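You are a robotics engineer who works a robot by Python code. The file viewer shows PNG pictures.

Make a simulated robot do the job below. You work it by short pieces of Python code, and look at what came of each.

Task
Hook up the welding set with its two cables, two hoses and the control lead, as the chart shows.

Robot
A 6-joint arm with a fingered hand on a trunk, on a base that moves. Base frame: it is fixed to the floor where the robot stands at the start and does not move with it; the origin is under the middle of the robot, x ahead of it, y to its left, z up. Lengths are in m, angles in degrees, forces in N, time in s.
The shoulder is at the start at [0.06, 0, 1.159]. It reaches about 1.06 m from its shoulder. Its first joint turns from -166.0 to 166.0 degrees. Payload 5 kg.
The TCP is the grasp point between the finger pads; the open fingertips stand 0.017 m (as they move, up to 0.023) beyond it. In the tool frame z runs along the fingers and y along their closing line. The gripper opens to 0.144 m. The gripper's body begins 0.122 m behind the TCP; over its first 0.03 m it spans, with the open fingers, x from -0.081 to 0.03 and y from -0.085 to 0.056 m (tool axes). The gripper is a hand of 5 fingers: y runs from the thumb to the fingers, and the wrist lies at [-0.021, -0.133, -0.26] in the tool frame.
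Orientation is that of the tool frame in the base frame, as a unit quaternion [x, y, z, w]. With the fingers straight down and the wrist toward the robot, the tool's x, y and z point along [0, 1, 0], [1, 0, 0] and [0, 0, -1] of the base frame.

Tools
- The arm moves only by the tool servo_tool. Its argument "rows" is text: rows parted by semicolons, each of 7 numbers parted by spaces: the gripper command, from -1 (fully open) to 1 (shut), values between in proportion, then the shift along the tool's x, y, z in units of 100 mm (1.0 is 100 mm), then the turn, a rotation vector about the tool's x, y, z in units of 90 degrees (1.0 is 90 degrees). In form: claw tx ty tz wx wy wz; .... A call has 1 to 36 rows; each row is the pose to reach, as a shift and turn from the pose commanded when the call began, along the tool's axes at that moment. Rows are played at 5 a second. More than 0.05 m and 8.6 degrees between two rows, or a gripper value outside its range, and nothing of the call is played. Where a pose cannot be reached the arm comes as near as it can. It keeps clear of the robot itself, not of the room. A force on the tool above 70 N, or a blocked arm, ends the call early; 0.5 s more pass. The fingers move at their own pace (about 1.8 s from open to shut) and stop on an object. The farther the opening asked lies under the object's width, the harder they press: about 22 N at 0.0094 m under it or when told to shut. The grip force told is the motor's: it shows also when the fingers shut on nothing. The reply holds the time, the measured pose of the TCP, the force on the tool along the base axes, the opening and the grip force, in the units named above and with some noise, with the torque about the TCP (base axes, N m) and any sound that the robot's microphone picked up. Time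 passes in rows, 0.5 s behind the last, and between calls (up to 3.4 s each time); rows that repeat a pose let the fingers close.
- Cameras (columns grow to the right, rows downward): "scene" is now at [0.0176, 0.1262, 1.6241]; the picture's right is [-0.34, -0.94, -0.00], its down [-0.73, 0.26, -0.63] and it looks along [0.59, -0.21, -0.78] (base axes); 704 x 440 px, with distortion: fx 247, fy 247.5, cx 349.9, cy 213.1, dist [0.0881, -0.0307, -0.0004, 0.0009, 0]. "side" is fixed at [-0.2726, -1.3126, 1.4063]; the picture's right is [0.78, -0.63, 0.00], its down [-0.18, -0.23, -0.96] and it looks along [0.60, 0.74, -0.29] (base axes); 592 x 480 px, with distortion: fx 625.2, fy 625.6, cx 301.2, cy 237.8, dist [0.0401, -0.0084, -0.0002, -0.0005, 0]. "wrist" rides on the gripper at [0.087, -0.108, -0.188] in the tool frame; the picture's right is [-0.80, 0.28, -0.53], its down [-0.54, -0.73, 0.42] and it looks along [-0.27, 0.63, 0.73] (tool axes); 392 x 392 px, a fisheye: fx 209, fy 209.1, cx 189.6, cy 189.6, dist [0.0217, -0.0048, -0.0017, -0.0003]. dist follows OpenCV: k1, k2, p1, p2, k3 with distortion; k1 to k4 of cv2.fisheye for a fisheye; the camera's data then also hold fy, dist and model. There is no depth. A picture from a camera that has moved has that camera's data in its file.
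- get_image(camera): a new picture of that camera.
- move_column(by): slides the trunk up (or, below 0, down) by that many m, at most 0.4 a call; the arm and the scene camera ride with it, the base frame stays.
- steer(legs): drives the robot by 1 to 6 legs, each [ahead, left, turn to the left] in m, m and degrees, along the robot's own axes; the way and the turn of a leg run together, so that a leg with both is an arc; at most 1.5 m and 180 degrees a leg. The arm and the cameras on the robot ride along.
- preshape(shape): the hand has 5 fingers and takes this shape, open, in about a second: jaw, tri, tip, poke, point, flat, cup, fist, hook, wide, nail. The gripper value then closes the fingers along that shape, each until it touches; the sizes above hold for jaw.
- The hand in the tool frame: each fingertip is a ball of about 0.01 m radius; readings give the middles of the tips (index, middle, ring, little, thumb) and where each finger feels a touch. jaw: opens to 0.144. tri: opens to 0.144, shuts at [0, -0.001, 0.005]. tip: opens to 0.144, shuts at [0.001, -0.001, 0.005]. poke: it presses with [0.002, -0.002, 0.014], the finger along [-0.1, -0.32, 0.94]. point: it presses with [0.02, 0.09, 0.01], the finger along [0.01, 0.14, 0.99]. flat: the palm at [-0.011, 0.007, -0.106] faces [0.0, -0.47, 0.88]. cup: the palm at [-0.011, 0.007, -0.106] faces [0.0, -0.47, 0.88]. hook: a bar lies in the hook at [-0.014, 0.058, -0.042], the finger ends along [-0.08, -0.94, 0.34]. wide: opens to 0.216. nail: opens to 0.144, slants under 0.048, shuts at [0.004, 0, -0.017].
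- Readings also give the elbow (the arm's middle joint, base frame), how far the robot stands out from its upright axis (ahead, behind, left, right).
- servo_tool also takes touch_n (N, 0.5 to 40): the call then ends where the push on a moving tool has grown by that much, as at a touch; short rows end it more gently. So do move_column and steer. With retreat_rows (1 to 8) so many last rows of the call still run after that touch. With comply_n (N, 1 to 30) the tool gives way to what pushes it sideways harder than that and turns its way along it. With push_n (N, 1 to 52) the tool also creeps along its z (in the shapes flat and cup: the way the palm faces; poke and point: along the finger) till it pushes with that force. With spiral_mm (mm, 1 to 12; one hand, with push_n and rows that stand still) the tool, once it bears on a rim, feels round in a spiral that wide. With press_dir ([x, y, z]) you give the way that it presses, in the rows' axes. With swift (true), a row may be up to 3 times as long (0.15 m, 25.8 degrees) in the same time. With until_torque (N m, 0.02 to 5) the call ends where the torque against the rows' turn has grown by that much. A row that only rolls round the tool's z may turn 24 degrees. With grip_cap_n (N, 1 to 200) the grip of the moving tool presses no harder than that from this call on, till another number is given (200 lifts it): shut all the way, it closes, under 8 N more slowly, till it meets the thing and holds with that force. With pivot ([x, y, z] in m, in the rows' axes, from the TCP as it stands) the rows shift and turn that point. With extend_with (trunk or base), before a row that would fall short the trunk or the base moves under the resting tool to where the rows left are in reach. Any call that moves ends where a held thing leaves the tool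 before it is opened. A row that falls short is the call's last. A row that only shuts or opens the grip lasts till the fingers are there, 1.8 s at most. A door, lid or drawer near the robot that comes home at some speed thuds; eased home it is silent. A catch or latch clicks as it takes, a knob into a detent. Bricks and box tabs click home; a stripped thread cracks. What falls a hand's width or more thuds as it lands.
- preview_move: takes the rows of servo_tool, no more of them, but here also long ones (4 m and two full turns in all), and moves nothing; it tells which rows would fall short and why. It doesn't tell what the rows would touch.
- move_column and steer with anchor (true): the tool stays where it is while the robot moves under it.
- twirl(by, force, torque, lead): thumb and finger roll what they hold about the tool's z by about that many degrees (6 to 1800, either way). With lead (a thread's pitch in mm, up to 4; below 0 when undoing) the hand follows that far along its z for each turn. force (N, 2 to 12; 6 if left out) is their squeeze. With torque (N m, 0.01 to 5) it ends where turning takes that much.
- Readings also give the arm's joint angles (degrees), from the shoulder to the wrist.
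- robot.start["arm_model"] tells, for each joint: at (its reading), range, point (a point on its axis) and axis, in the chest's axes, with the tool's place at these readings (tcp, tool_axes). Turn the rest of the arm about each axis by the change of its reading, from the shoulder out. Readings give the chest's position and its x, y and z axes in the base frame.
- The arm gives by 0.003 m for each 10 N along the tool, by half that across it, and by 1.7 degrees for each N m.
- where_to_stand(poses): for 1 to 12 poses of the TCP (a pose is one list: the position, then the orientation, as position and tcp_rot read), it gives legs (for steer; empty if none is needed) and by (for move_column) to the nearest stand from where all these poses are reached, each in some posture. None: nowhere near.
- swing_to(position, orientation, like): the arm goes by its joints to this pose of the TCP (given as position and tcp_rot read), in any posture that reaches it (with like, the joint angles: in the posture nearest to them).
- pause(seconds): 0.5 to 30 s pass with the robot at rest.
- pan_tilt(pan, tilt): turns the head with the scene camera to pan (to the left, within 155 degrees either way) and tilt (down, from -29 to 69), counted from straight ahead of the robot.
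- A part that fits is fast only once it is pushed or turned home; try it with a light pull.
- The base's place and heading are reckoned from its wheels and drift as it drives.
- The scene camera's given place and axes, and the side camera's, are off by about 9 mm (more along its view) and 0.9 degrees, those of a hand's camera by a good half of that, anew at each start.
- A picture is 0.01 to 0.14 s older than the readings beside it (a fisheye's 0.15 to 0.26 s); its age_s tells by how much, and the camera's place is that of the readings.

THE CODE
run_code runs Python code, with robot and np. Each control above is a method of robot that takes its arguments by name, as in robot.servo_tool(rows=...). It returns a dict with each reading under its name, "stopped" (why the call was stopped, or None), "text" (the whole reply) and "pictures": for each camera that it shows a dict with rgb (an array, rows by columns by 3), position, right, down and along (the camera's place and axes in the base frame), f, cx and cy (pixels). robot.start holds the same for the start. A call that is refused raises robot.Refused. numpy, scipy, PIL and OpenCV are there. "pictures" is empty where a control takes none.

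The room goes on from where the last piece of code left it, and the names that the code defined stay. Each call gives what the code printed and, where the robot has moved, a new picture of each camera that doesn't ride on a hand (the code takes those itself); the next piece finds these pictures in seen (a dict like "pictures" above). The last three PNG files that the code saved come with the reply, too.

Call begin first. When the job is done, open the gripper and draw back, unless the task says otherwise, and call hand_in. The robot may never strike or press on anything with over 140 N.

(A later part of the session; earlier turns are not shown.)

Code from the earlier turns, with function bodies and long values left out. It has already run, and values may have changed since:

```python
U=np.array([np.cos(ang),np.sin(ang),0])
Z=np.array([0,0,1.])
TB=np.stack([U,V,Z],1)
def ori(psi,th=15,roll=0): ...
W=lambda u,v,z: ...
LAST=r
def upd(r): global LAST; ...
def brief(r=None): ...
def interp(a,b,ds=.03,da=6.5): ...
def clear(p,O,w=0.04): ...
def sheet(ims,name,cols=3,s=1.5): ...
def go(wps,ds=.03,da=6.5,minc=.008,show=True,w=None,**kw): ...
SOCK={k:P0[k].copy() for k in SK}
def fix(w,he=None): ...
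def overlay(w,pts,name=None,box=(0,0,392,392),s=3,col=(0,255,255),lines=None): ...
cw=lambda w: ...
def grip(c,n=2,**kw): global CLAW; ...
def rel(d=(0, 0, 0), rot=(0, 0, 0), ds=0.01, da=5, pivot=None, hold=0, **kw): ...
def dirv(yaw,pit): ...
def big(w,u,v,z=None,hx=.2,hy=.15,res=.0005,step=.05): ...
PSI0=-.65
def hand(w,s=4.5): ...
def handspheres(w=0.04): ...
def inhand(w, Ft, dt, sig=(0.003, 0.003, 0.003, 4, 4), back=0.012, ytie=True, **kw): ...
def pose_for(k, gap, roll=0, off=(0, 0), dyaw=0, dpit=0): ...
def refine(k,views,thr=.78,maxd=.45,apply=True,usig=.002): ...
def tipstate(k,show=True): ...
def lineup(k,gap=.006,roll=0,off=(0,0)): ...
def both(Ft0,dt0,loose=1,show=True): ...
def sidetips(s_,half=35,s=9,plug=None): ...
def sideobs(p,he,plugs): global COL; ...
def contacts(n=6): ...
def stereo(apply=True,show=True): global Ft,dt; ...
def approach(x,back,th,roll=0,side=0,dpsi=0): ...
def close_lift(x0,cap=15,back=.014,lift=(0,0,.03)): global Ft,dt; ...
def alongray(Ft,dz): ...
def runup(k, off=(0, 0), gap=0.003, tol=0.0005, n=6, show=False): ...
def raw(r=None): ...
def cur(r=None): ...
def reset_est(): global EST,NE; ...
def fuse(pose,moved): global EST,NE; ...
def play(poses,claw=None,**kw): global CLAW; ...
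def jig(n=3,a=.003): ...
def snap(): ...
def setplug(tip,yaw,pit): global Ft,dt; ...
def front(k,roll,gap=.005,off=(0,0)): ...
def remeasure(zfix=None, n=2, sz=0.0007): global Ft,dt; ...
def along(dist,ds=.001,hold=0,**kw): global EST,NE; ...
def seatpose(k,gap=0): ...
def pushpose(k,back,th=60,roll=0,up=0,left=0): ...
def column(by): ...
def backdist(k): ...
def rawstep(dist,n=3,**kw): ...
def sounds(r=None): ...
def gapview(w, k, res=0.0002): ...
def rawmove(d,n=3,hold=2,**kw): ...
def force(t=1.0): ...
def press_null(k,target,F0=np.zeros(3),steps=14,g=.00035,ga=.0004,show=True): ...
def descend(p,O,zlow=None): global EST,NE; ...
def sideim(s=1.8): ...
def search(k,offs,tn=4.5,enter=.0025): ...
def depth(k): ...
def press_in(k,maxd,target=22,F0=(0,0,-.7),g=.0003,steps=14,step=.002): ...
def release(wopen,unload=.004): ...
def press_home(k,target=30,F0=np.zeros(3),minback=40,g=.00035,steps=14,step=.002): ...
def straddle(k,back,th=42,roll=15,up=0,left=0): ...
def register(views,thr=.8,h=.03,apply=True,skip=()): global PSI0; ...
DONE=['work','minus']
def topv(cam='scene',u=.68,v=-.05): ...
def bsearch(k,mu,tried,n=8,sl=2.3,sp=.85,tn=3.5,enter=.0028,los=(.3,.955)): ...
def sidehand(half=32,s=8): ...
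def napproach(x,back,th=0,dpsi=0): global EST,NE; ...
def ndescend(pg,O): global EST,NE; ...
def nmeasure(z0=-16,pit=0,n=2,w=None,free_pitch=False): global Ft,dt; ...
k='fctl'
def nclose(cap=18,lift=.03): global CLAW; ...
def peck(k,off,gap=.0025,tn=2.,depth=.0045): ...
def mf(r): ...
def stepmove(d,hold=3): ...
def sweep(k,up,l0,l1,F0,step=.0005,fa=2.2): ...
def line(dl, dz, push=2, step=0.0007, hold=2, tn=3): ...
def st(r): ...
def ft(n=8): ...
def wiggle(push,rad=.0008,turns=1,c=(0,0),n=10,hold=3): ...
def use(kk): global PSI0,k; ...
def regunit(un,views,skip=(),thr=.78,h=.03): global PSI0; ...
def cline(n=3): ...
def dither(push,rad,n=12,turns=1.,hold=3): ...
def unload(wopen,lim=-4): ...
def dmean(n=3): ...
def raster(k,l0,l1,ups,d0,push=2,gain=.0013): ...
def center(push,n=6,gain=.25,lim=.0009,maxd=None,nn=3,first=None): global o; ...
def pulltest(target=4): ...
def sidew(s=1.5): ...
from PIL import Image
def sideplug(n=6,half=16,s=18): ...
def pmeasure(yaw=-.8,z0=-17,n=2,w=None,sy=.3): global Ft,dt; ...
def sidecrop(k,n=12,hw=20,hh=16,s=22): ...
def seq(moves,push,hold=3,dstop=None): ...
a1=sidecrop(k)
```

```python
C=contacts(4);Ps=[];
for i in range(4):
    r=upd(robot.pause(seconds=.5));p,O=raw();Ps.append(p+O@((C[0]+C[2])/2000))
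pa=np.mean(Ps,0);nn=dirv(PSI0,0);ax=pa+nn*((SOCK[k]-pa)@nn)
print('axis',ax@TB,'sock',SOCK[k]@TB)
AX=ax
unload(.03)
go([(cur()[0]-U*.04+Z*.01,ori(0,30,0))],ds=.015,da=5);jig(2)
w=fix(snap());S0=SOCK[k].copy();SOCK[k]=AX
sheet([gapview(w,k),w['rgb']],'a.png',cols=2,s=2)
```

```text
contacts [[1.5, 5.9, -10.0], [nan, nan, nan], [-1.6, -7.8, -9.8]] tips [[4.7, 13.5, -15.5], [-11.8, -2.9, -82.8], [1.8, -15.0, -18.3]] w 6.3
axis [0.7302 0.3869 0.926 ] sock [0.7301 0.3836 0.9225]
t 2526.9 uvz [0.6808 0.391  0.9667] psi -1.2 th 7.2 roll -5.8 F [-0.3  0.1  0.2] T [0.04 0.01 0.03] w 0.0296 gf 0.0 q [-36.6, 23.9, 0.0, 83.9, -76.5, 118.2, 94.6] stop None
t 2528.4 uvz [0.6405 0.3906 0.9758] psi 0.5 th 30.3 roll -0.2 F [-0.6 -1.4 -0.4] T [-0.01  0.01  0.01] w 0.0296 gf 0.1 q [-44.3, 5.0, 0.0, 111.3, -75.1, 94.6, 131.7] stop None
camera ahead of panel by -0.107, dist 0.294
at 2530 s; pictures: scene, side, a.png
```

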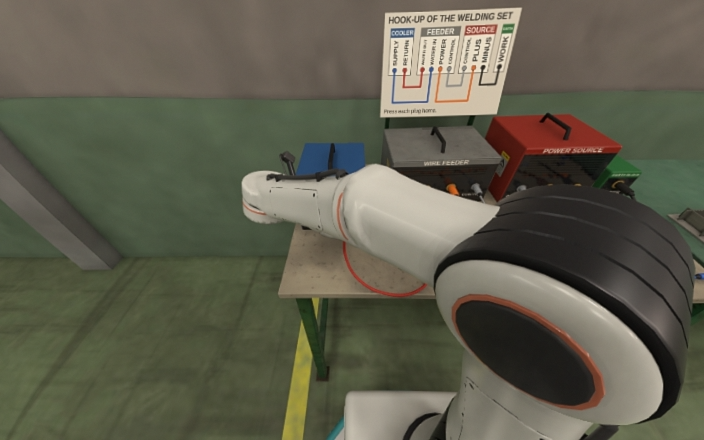

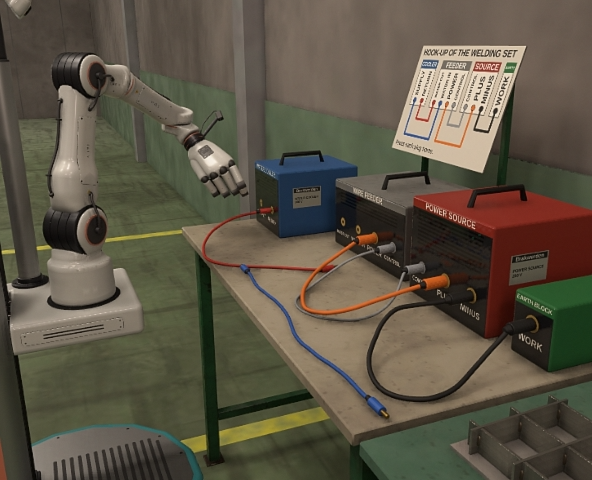

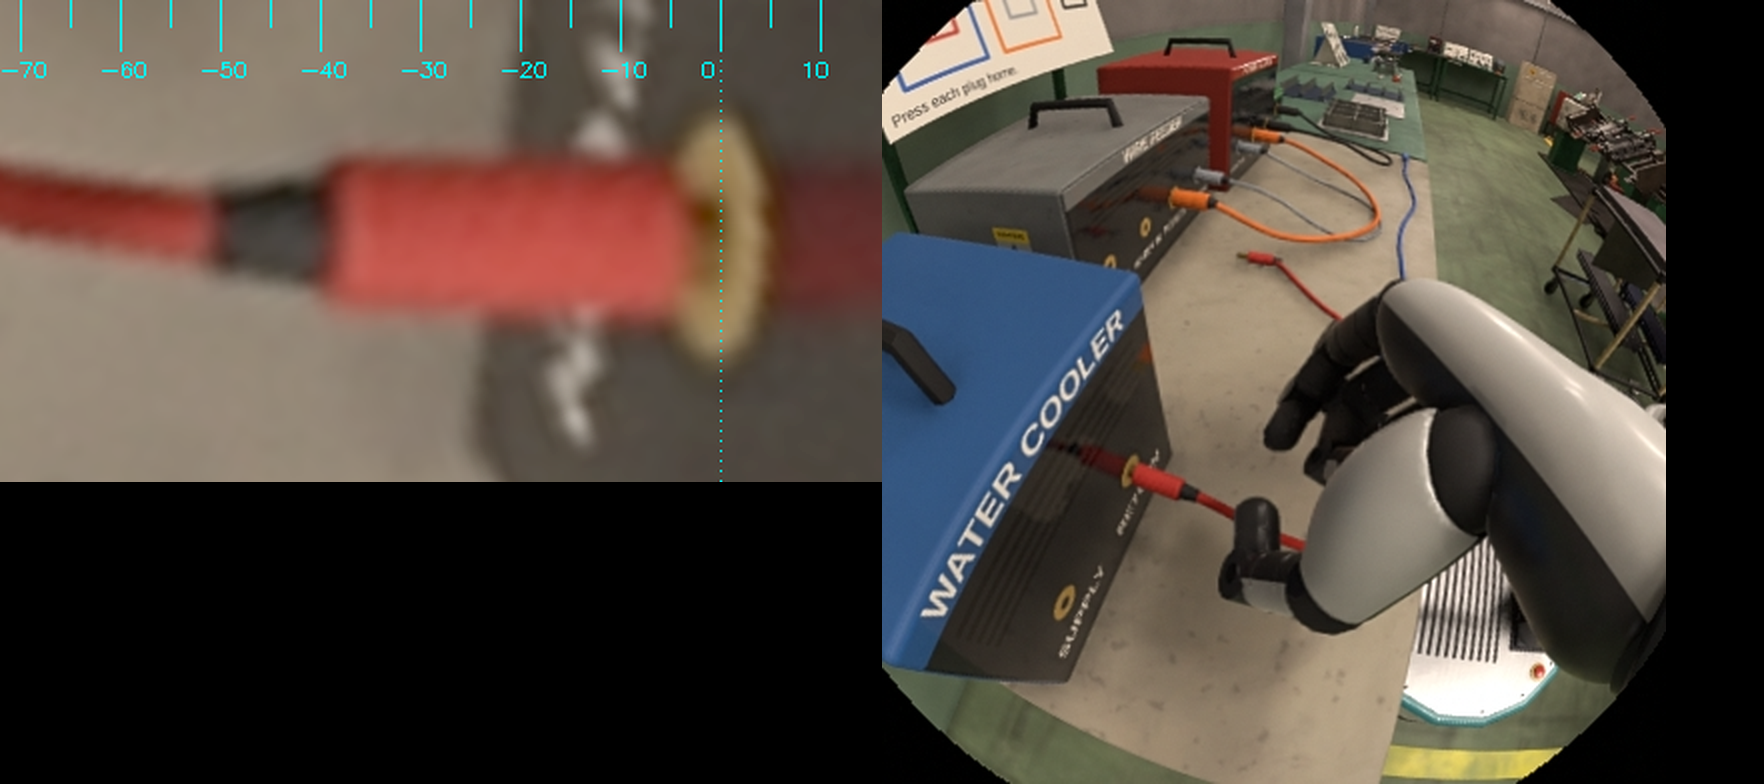

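```python
upd(robot.preshape(shape='tip'));grip(cw(.028),3,grip_cap_n=16);brief()
print(clear(*pushpose(k,.052,38,12,-.001),.028))
straddle(k,.053,th=38,roll=12,up=-.001)
F0,T0=ft(6);w0=fix(snap())
grip(1,3,grip_cap_n=16);reset_est();brief();contacts(3)
w1=fix(snap())
sheet([np.asarray(hand(w0)),np.asarray(hand(w1)),sidecrop(k,s=16)],'a.png',cols=3,s=1);print(F0,T0,force(1)-F0)
```

```text
t 2534.3 uvz [0.6419 0.3912 0.9773] psi 0.3 th 30.0 roll -0.2 F [-0.1  0.1  0. ] T [ 0.01 -0.03  0.01] w 0.0261 gf 0.0 q [-44.4, 5.3, 0.0, 110.8, -75.1, 95.0, 131.2] stop None
((0.032, 'cool', 0), 0.0479)
t 2543.9 uvz [0.6746 0.3864 0.9288] psi -9.9 th 37.0 roll 12.1 F [0.2 0.4 0.1] T [-0.02 -0.02 -0.02] w 0.0263 gf 0.0 q [-39.3, 4.5, 0.0, 118.9, -69.3, 72.0, 153.1] stop None
t 2549.4 uvz [0.6723 0.385  0.9292] psi -9.9 th 37.0 roll 12.1 F [-1.3 -0.1  0.6] T [ 0.    0.02 -0.02] w 0.0 gf 16.2 q [-39.3, 4.4, 0.0, 119.0, -69.3, 72.1, 153.2] stop None
   contacts [[nan, nan, nan], [nan, nan, nan], [nan, nan, nan]] tips [[1.9, 9.6, 6.9], [-12.0, -4.1, -82.3], [-0.3, -13.7, 6.4]] w 0.0
[ 0.1264  0.037  -0.0017] [ 0.0094 -0.0025  0.0033] [-3.3686 -0.8496  1.3817]
at 2552 s; pictures: scene, side, a.png
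```

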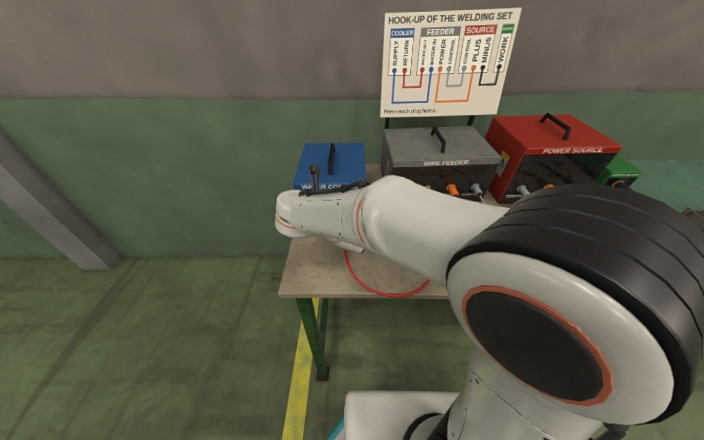

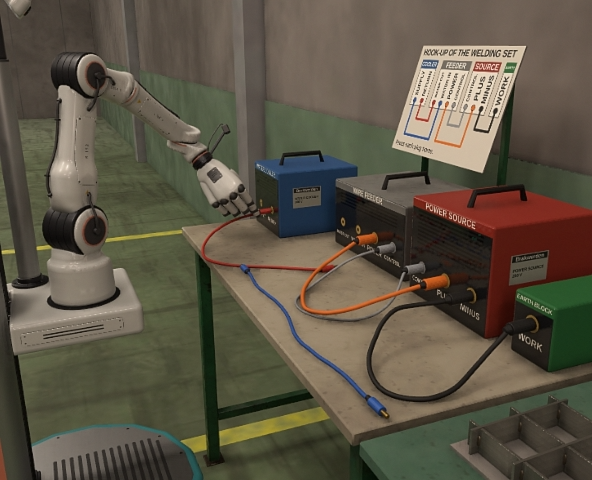

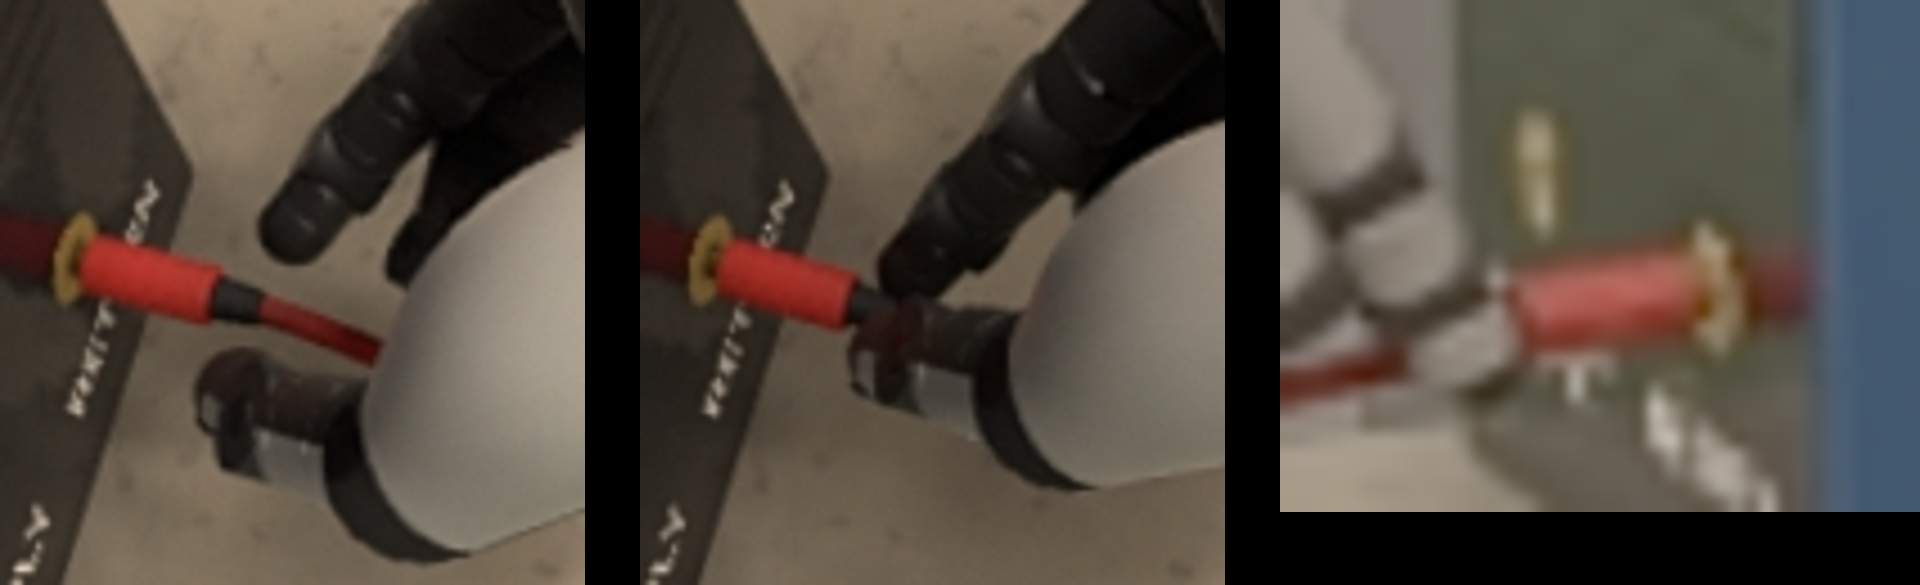

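```python
print(LAST.get('touch'))
o=np.zeros(2)
print(center(6,n=3,gain=.22,lim=.001));brief()
w1=fix(snap())
sheet([np.asarray(hand(w1)),sidecrop(k,s=16)],'a.png',cols=3,s=1)
```

```text
None
6 [-0. -0.] []  tcp-S [-57.6  -1.9   3.1] F [-6.2 -0.1  1.5] line at socket: left -1.5 up -15.0 touch [] []
6 [0.3 1. ] []  tcp-S [-57.7  -1.5   3.5] F [-6.4 -0.3  0.6] line at socket: left -1.4 up -7.7 touch [] []
6 [0.3 1. ] []  tcp-S [-57.2  -1.1   4.3] F [-6.4 -0.5 -0.2] line at socket: left 6.0 up -1.7 touch [] []
None
t 2561.9 uvz [0.673  0.3858 0.9303] psi -9.8 th 36.8 roll 12.1 F [-6.4 -0.3 -0.1] T [-0.    0.08  0.02] w 0.0 gf 16.4 q [-39.3, 4.4, 0.0, 118.7, -69.1, 72.4, 152.6] stop None
at 2562 s; pictures: scene, side, a.png
```

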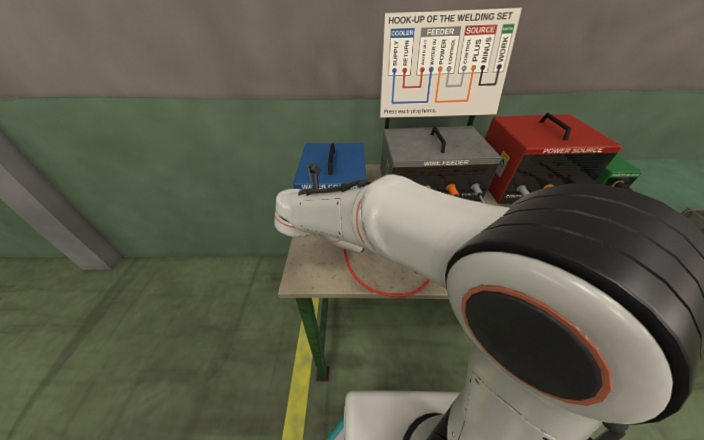

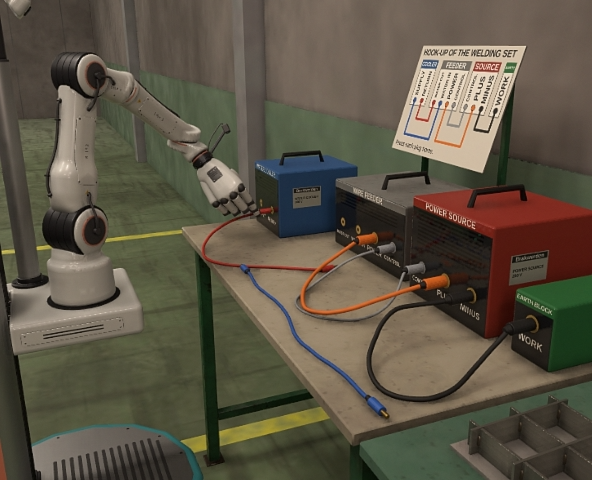

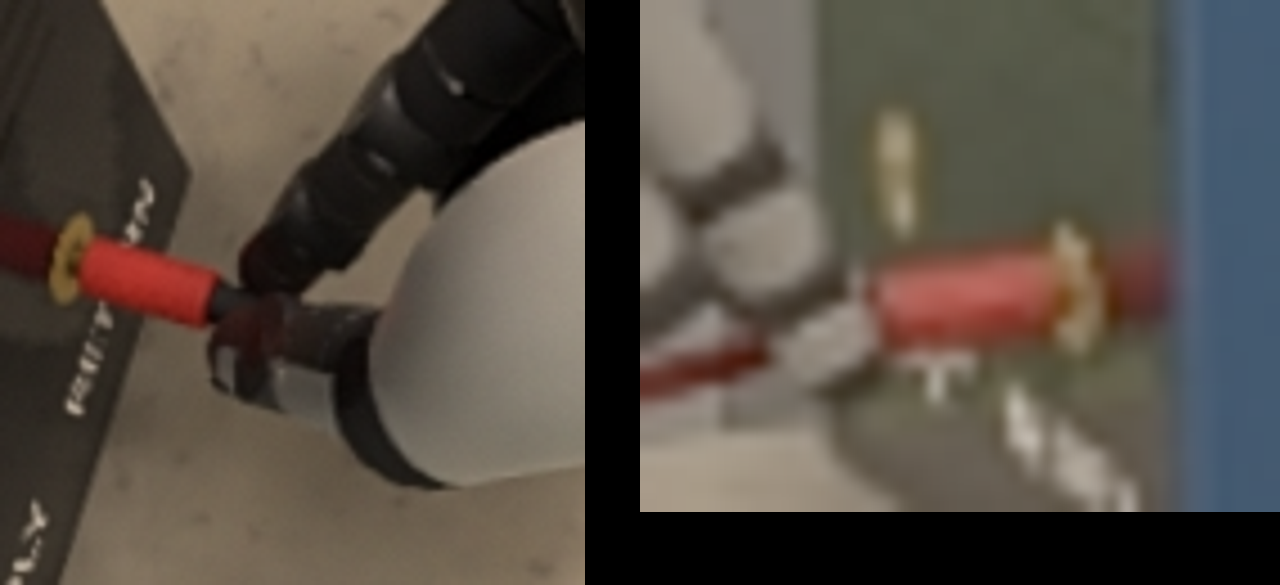

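```python
res=None
for push,n in ((12,3),(16,2),(19,3)):
    res=center(push,n=n,gain=.22,lim=.0008,maxd=-.040)
    if res: break
print(res);brief()
w1=fix(snap())
sheet([np.asarray(hand(w1)),sidecrop(k,s=16)],'a.png',cols=3,s=1)
```

```text
12 [-0.8  0.4] []  tcp-S [-58.8  -1.6   3.3] F [-12.   -0.2  -0.5] line at socket: left -0.0 up -1.8 touch [] []
12 [0.  0.4] []  tcp-S [-52.6  -1.8   4.6] F [-7.3 -0.4 -0.1] line at socket: left 3.0 up 0.9 touch [[8.0, 5.0, 11.0]] []
12 [-0.7 -0.2] []  tcp-S [-49.4  -3.    4.9] F [-11.4  -0.   -0.7] line at socket: left -1.8 up 3.0 touch [[6.0, 4.0, 11.0], [8.0, -10.0, 12.0]] []
16 [ 0.4 -0.7] []  tcp-S [-49.5  -3.    3.3] F [-16.3   0.1  -0.1] line at socket: left -2.2 up -0.4 touch [[6.0, 4.0, 10.0], [6.0, -10.0, 12.0]] []
16 [0.5 0.1] []  tcp-S [-49.4  -2.7   3.1] F [-16.2  -0.5  -0.1] line at socket: left 0.5 up -0.8 touch [[6.0, 5.0, 10.0], [6.0, -9.0, 11.0]] []
19 [-0.1  0.2] []  tcp-S [-47.1  -2.6   3.6] F [-14.   -0.3  -0.4] line at socket: left -1.8 up -0.5 touch [[6.0, 5.0, 10.0], [6.0, -9.0, 11.0]] ['heard: snap']
snap
t 2582.7 uvz [0.6831 0.3843 0.9296] psi -9.8 th 36.7 roll 12.0 F [-13.3  -0.5  -0.7] T [ 0.    0.14 -0.01] w 0.0 gf 5.3 q [-38.3, 5.7, 0.0, 117.2, -68.9, 71.8, 151.7] stop None
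   >> touch: [[0.0061, 0.0047, 0.0103], -, -, -, [0.0063, -0.0092, 0.011]]
at 2583 s; pictures: scene, side, a.png
```

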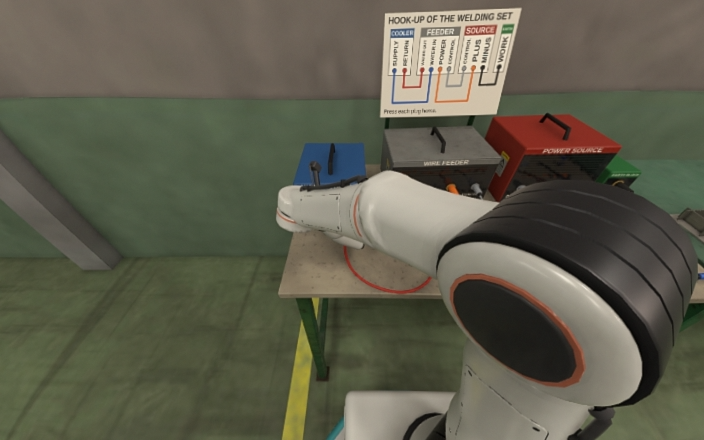

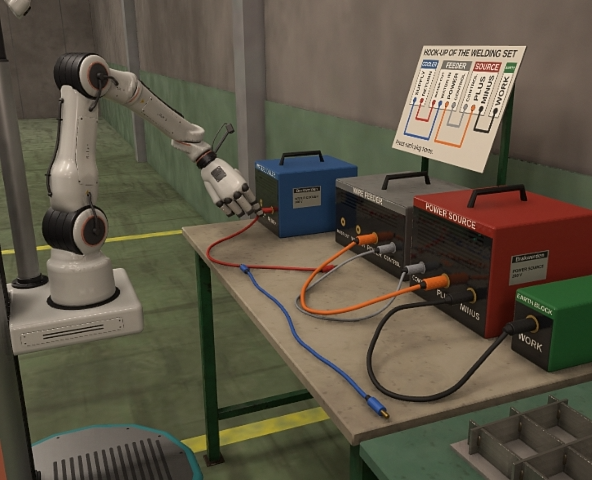

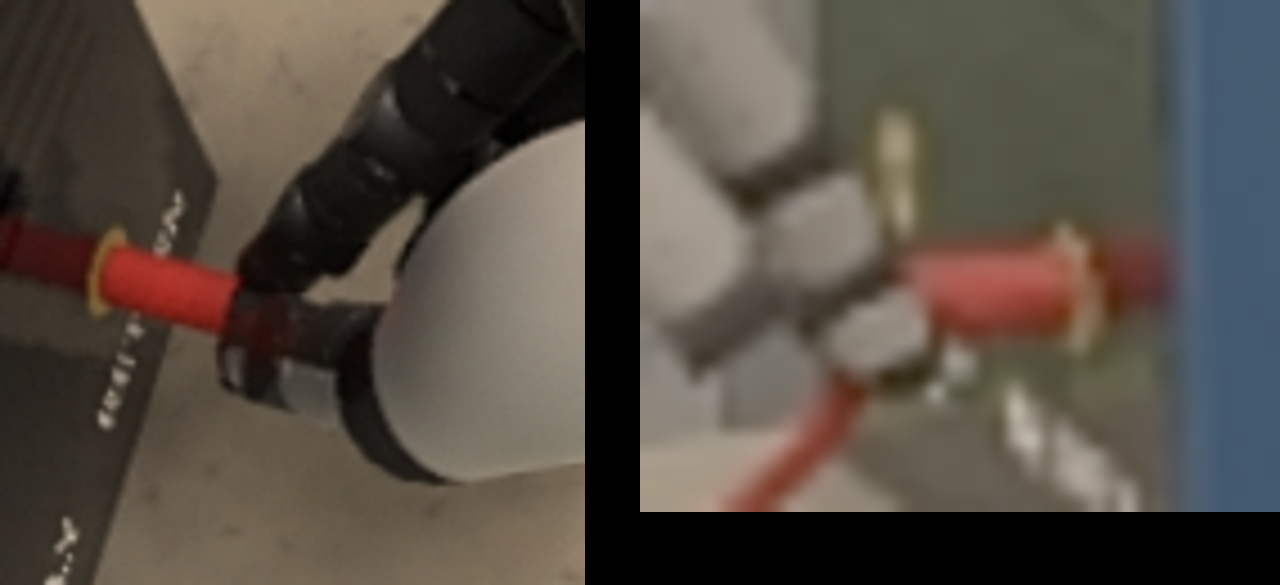

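```python
unload(.03)
go([(W(.63,.385,.985),ori(0,30,0))],ds=.015,da=5);jig(1)
w=fix(snap())
sheet([gapview(w,k),w['rgb']],'a.png',cols=2,s=2);DONE.append('return')
```

```text
t 2594.3 uvz [0.6306 0.3772 0.9692] psi -9.6 th 37.1 roll 12.0 F [0.6 0.3 0.9] T [ 0.03 -0.02  0.  ] w 0.0288 gf 0.1 q [-42.4, -4.4, 0.0, 122.4, -69.0, 78.9, 148.0] stop None
t 2595.4 uvz [0.6296 0.3846 0.9854] psi 0.0 th 30.1 roll 0.3 F [-0.1  0.3 -0.4] T [-0.01 -0.   -0.03] w 0.0288 gf 0.1 q [-44.7, 2.8, 0.0, 112.4, -74.9, 96.0, 130.5] stop None
camera ahead of panel by -0.118, dist 0.304
at 2597 s; pictures: scene, side, a.png
```

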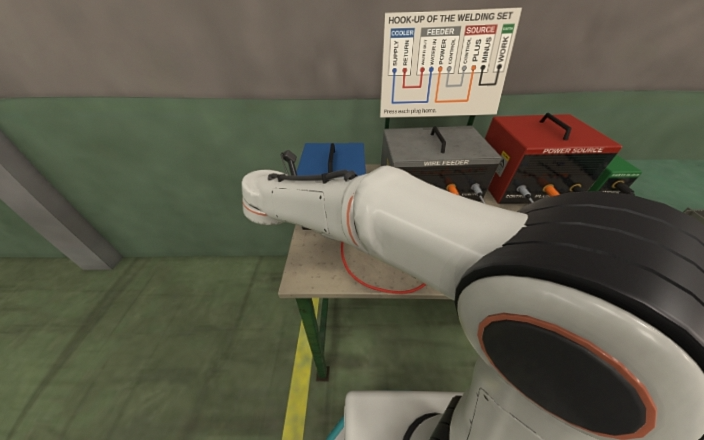

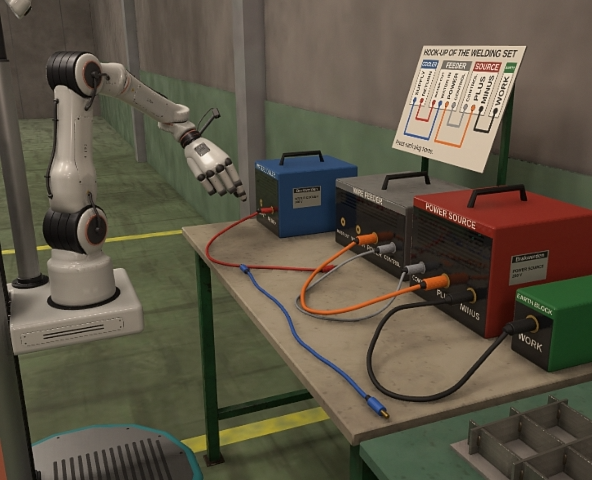

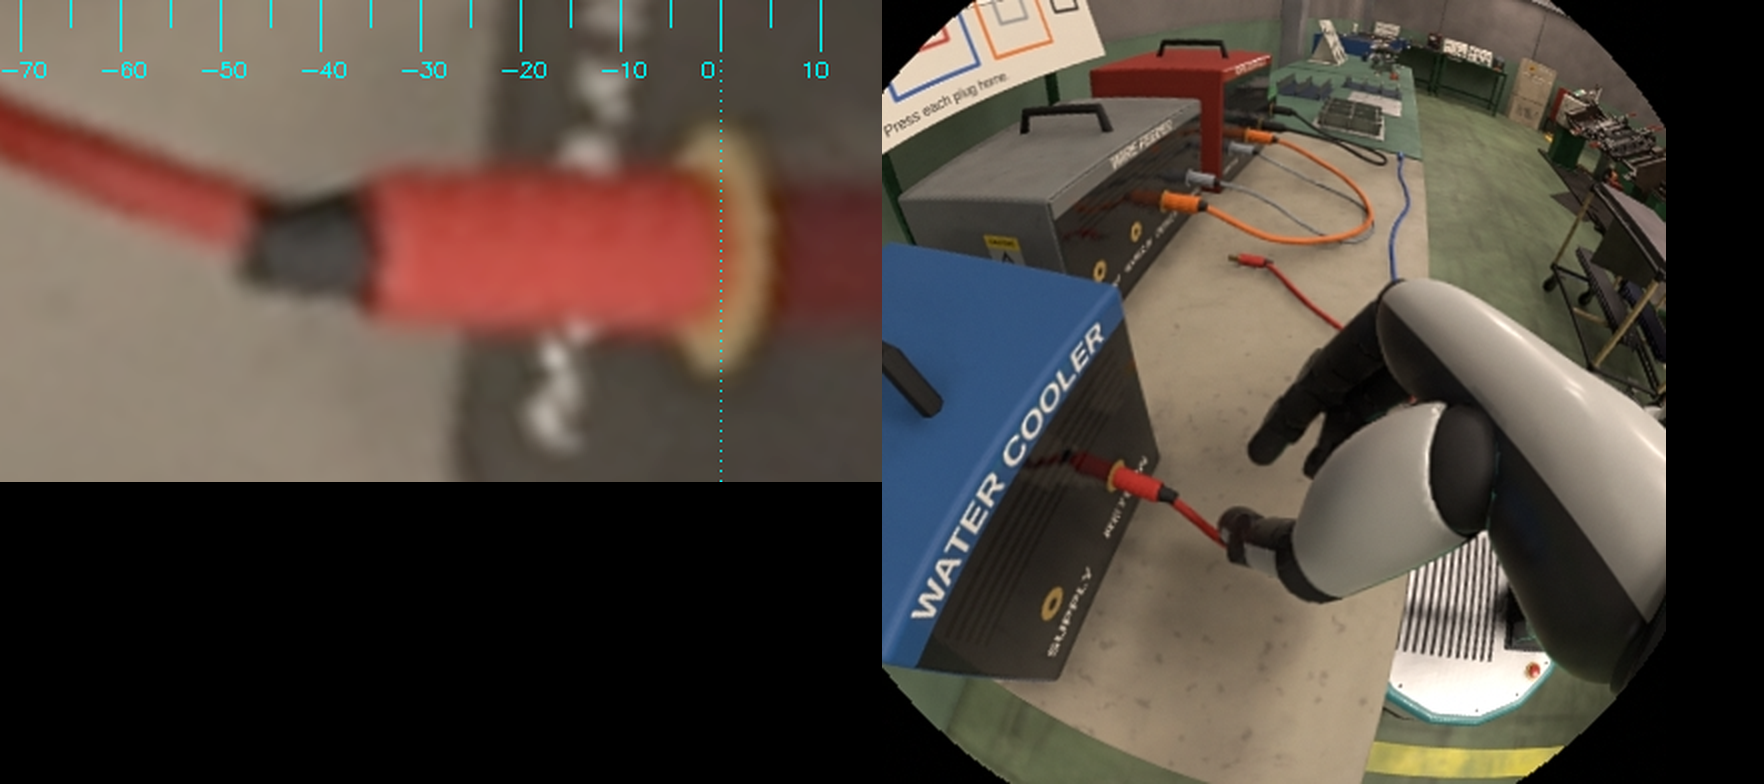

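```python
go([(W(.62,.30,1.03),ori(0,20,0)),(W(.66,.10,1.0),ori(5,12,0))],ds=.03,da=6);jig(1)
w=fix(snap());wA=w
Image.fromarray(big(w,.70,.10,hx=.22,hy=.2,res=.0005)).save('b.png')
Image.fromarray(w['rgb']).resize((980,980),Image.LANCZOS).save('w.png')
```

```text
t 2599.8 uvz [0.6638 0.1002 0.9998] psi 4.8 th 11.8 roll 0.0 F [ 0.  -0.1 -0.5] T [-0.01 -0.    0.02] w 0.0287 gf 0.0 q [-3.3, -4.3, 0.0, 112.9, -62.8, 76.9, 86.5] stop None
at 2601 s; pictures: scene, side, b.png, w.png
```

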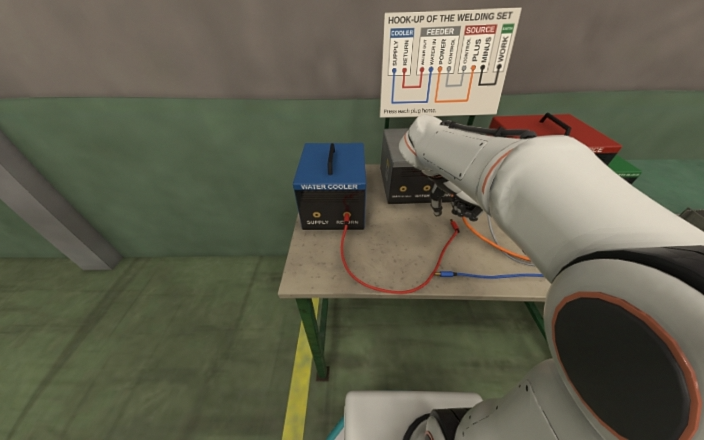

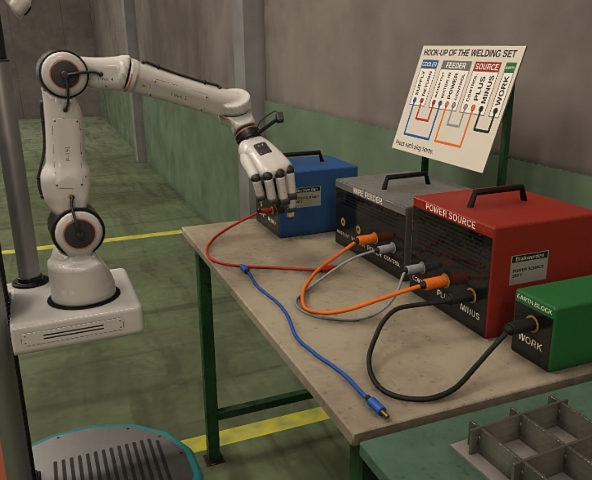

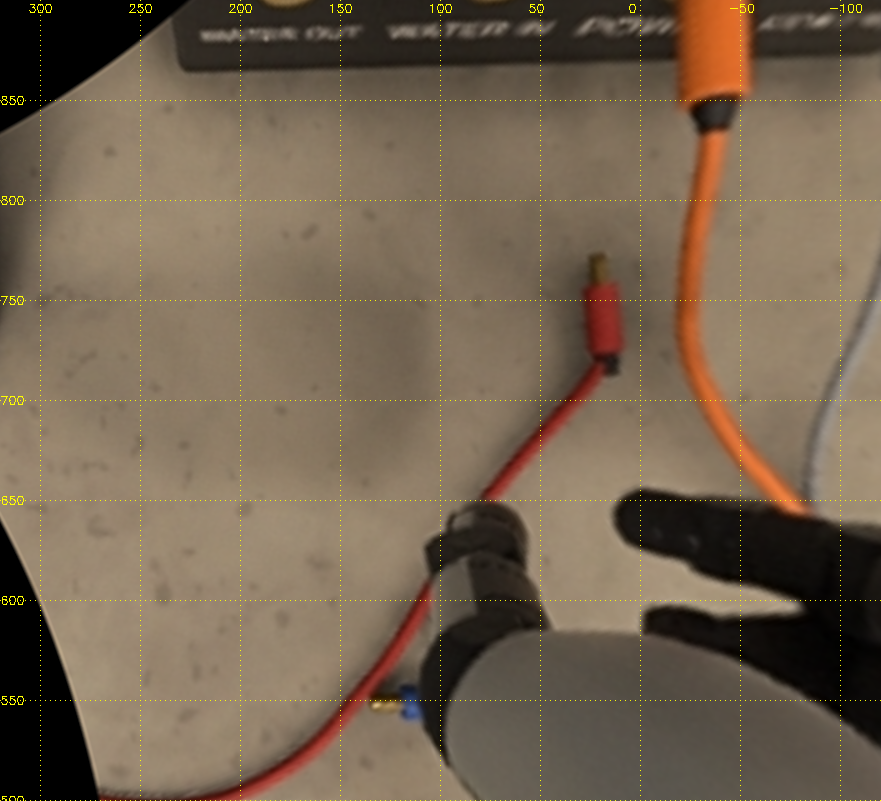

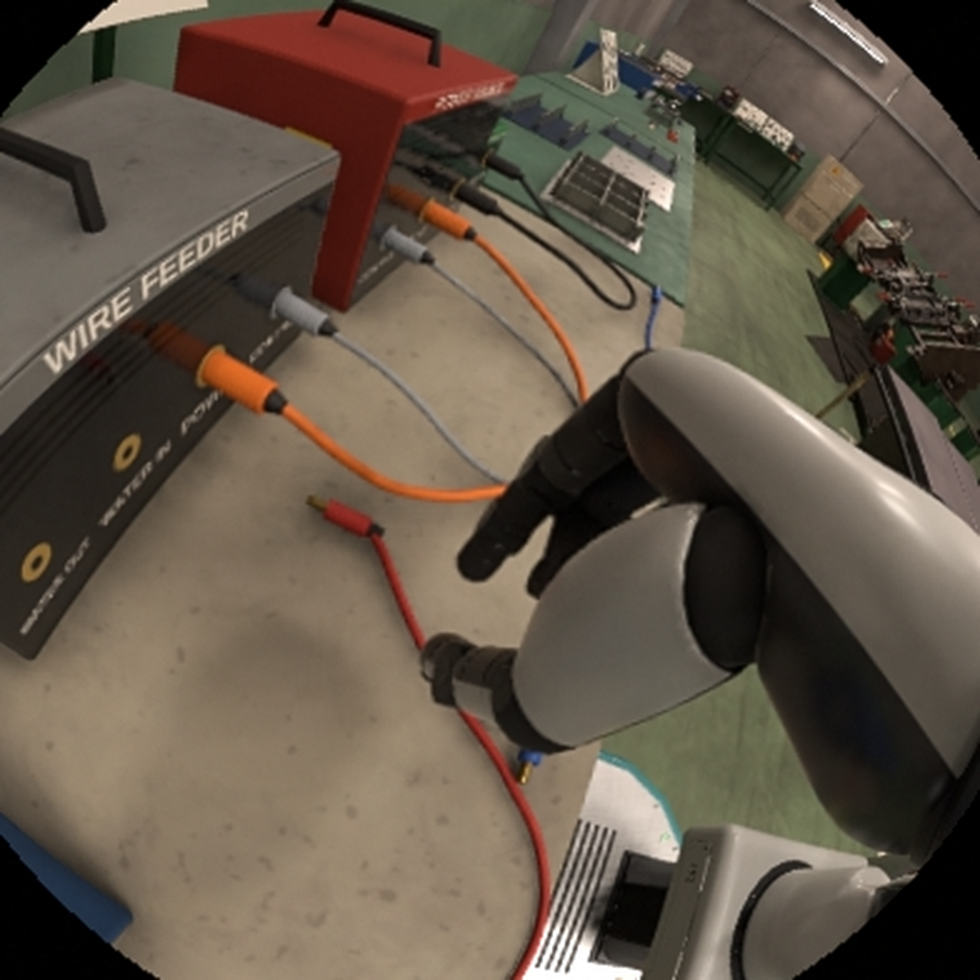

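```python
for u_,th_ in ((.73,9),(.75,9),(.77,9),(.77,15),(.79,15)): print(u_,th_,clear(W(u_,.13,.844),ori(0,th_),.03)[0],clear(W(u_,.13,.844),ori(25,th_),.03)[0])
grip(cw(.024),2)
O=ori(-43,5);P=np.array([.696,.036])
print(clear(W(*P,.866),O,.03))
go([(W(*P,.93),O),(W(*P,.895),O)],ds=.015,da=6,minc=.003);jig(1)
w=fix(snap())
sheet([big(w,.70,.05,hx=.1,hy=.09,res=.0003,step=.02),overlay(w,[],box=(110,160,270,320),s=4)],'a.png',cols=2,s=1)
```

```text
0.73 9 (0.0384, 'cool', 18) (0.0533, 'cool', 17)
0.75 9 (0.0275, 'cool', 18) (0.0533, 'cool', 17)
0.77 9 (0.0113, 'feed', 17) (0.0533, 'cool', 17)
0.77 15 (0.0265, 'cool', 18) (0.0607, 'feed', 3)
0.79 15 (0.0125, 'feed', 17) (0.0407, 'feed', 3)
((0.0277, 'feed', 17), -0.0026)
t 2605.2 uvz [0.6944 0.0365 0.895 ] psi -43.1 th 5.1 roll -0.4 F [ 0.4  0.2 -1. ] T [ 0.   -0.04 -0.04] w 0.0229 gf 0.0 q [3.7, 27.9, 0.0, 86.1, -65.3, 107.6, 103.7] stop None
at 2607 s; pictures: scene, side, a.png
```

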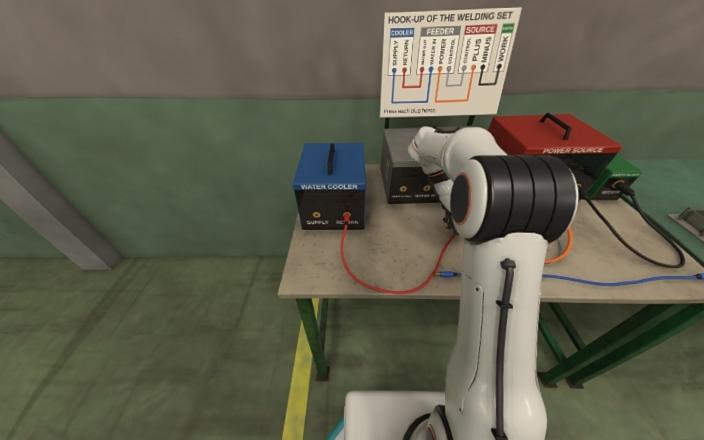

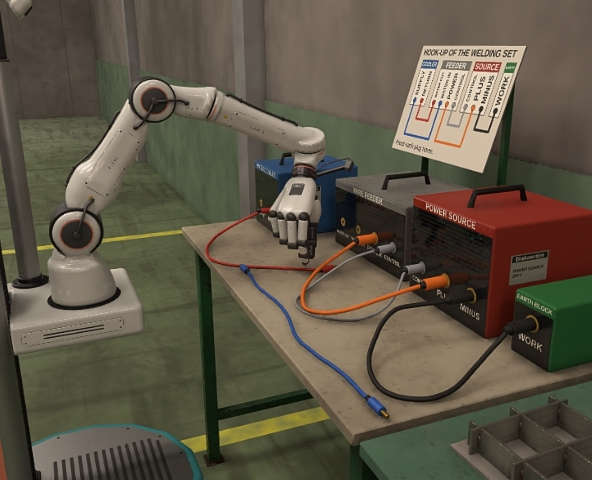

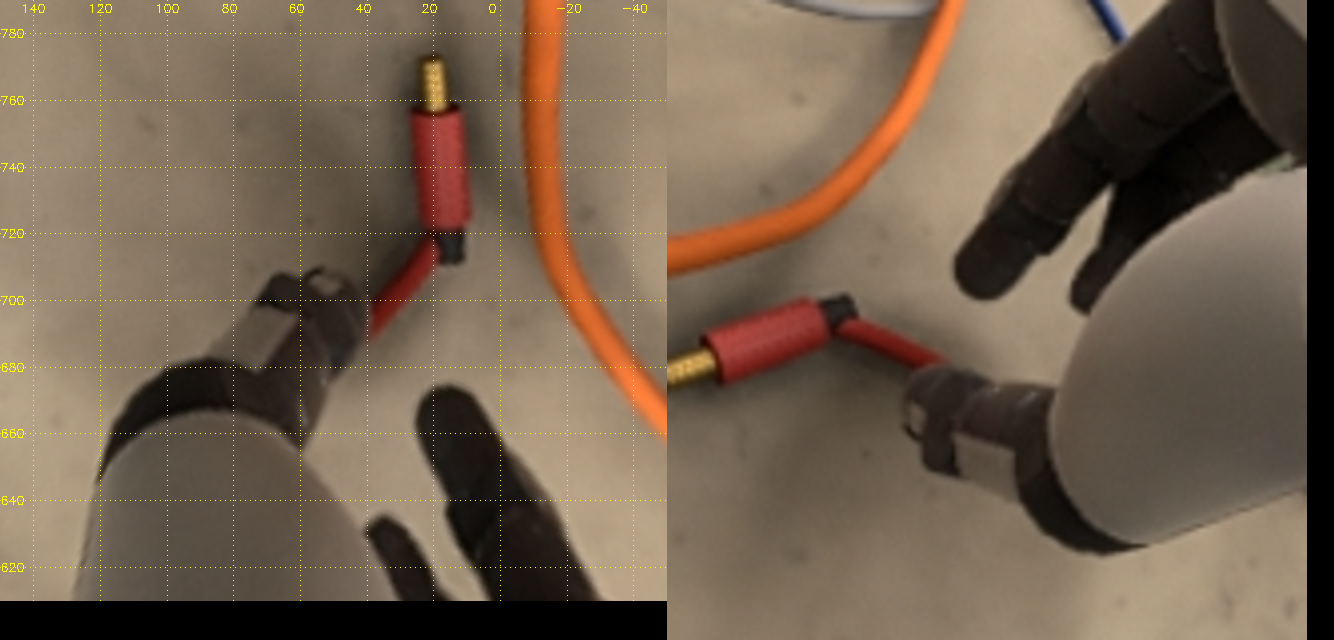

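```python
P=np.array([.695,.035])
play(interp(cur(),(W(*P,.875),O),ds=.005))
r=play(interp(cur(),(W(*P,.858),O),ds=.0012),touch_n=2);brief()
z=raw()[0][2]+.0015
play([(W(*P,z),O)]*2);grip(cw(.002),3,grip_cap_n=5);brief()
go([(W(.688,.07,z),ori(-38,5)),(W(.682,.125,z),ori(-28,5))],ds=.006,da=2,minc=.003,touch_n=6)
w=fix(snap())
sheet([big(w,.70,.10,hx=.12,hy=.11,res=.0003,step=.02)],'a.png',cols=2,s=1)
```

```text
t 2610.6 uvz [0.6942 0.035  0.867 ] psi -43.1 th 5.1 roll 0.4 F [-1.   0.3  0.2] T [ 0.01 -0.01 -0.01] w 0.0232 gf 0.1 q [4.1, 28.9, 0.0, 88.3, -62.8, 102.9, 107.2] stop stopped in row 10: the force on the tool changed by as much as was asked; the commanded pose now lies on the row's line, as far along as the tool got
   >> stopped in row 10: the force on the tool changed by as much as was asked; the commanded pose now lies on the row's line, as far along as the tool got
t 2613.2 uvz [0.6951 0.0334 0.8682] psi -43.1 th 5.0 roll -0.4 F [0.3 0.1 0.9] T [ 0.01  0.03 -0.03] w 0.0002 gf 4.8 q [3.9, 29.5, 0.0, 87.4, -63.8, 104.2, 106.7] stop None
t 2617.4 uvz [0.6814 0.1243 0.8691] psi -28.0 th 5.0 roll -0.3 F [-1.1  0.2  1.7] T [-0.02  0.02  0.01] w 0.0002 gf 5.0 q [-6.4, 22.4, 0.0, 98.0, -62.7, 97.2, 108.1] stop None
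at 2618 s; pictures: scene, side, a.png
```

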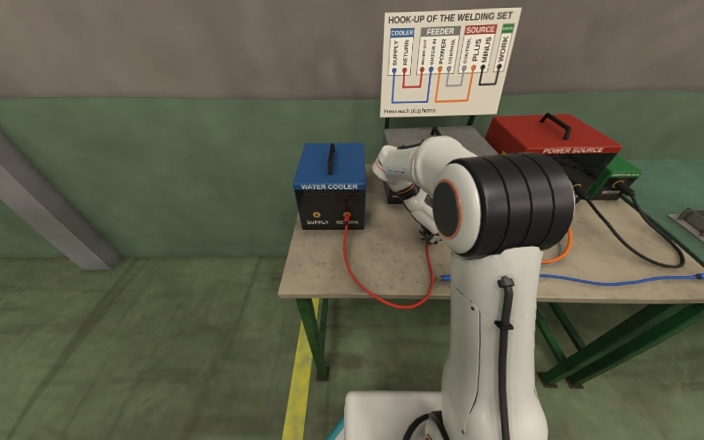

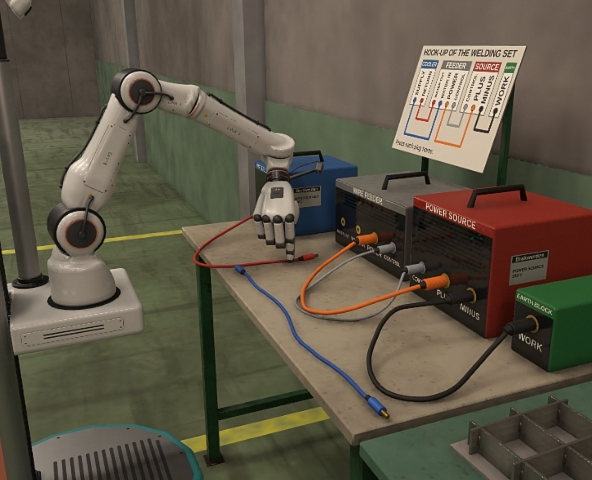

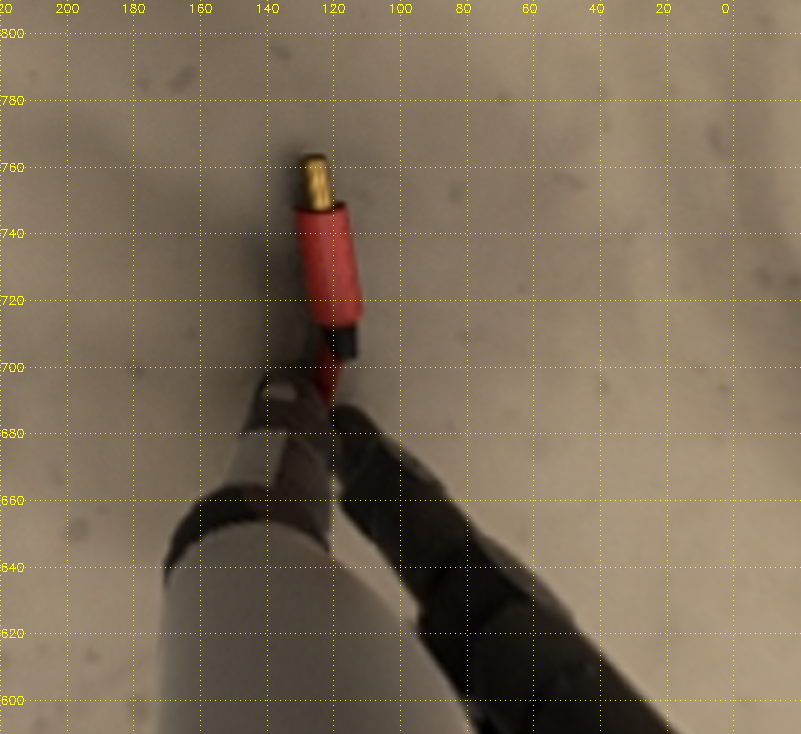

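```python
grip(cw(.012),2);grip(cw(.024),3);w0=fix(snap())
rel((0,0,.03),ds=.004);robot.pause(seconds=1);w=fix(snap())
sheet([big(w0,.70,.10,hx=.12,hy=.11,res=.0003,step=.02),big(w,.70,.10,hx=.12,hy=.11,res=.0003,step=.02)],'a.png',cols=2,s=1)
```

```text
at 2624 s; pictures: scene, side, a.png
```

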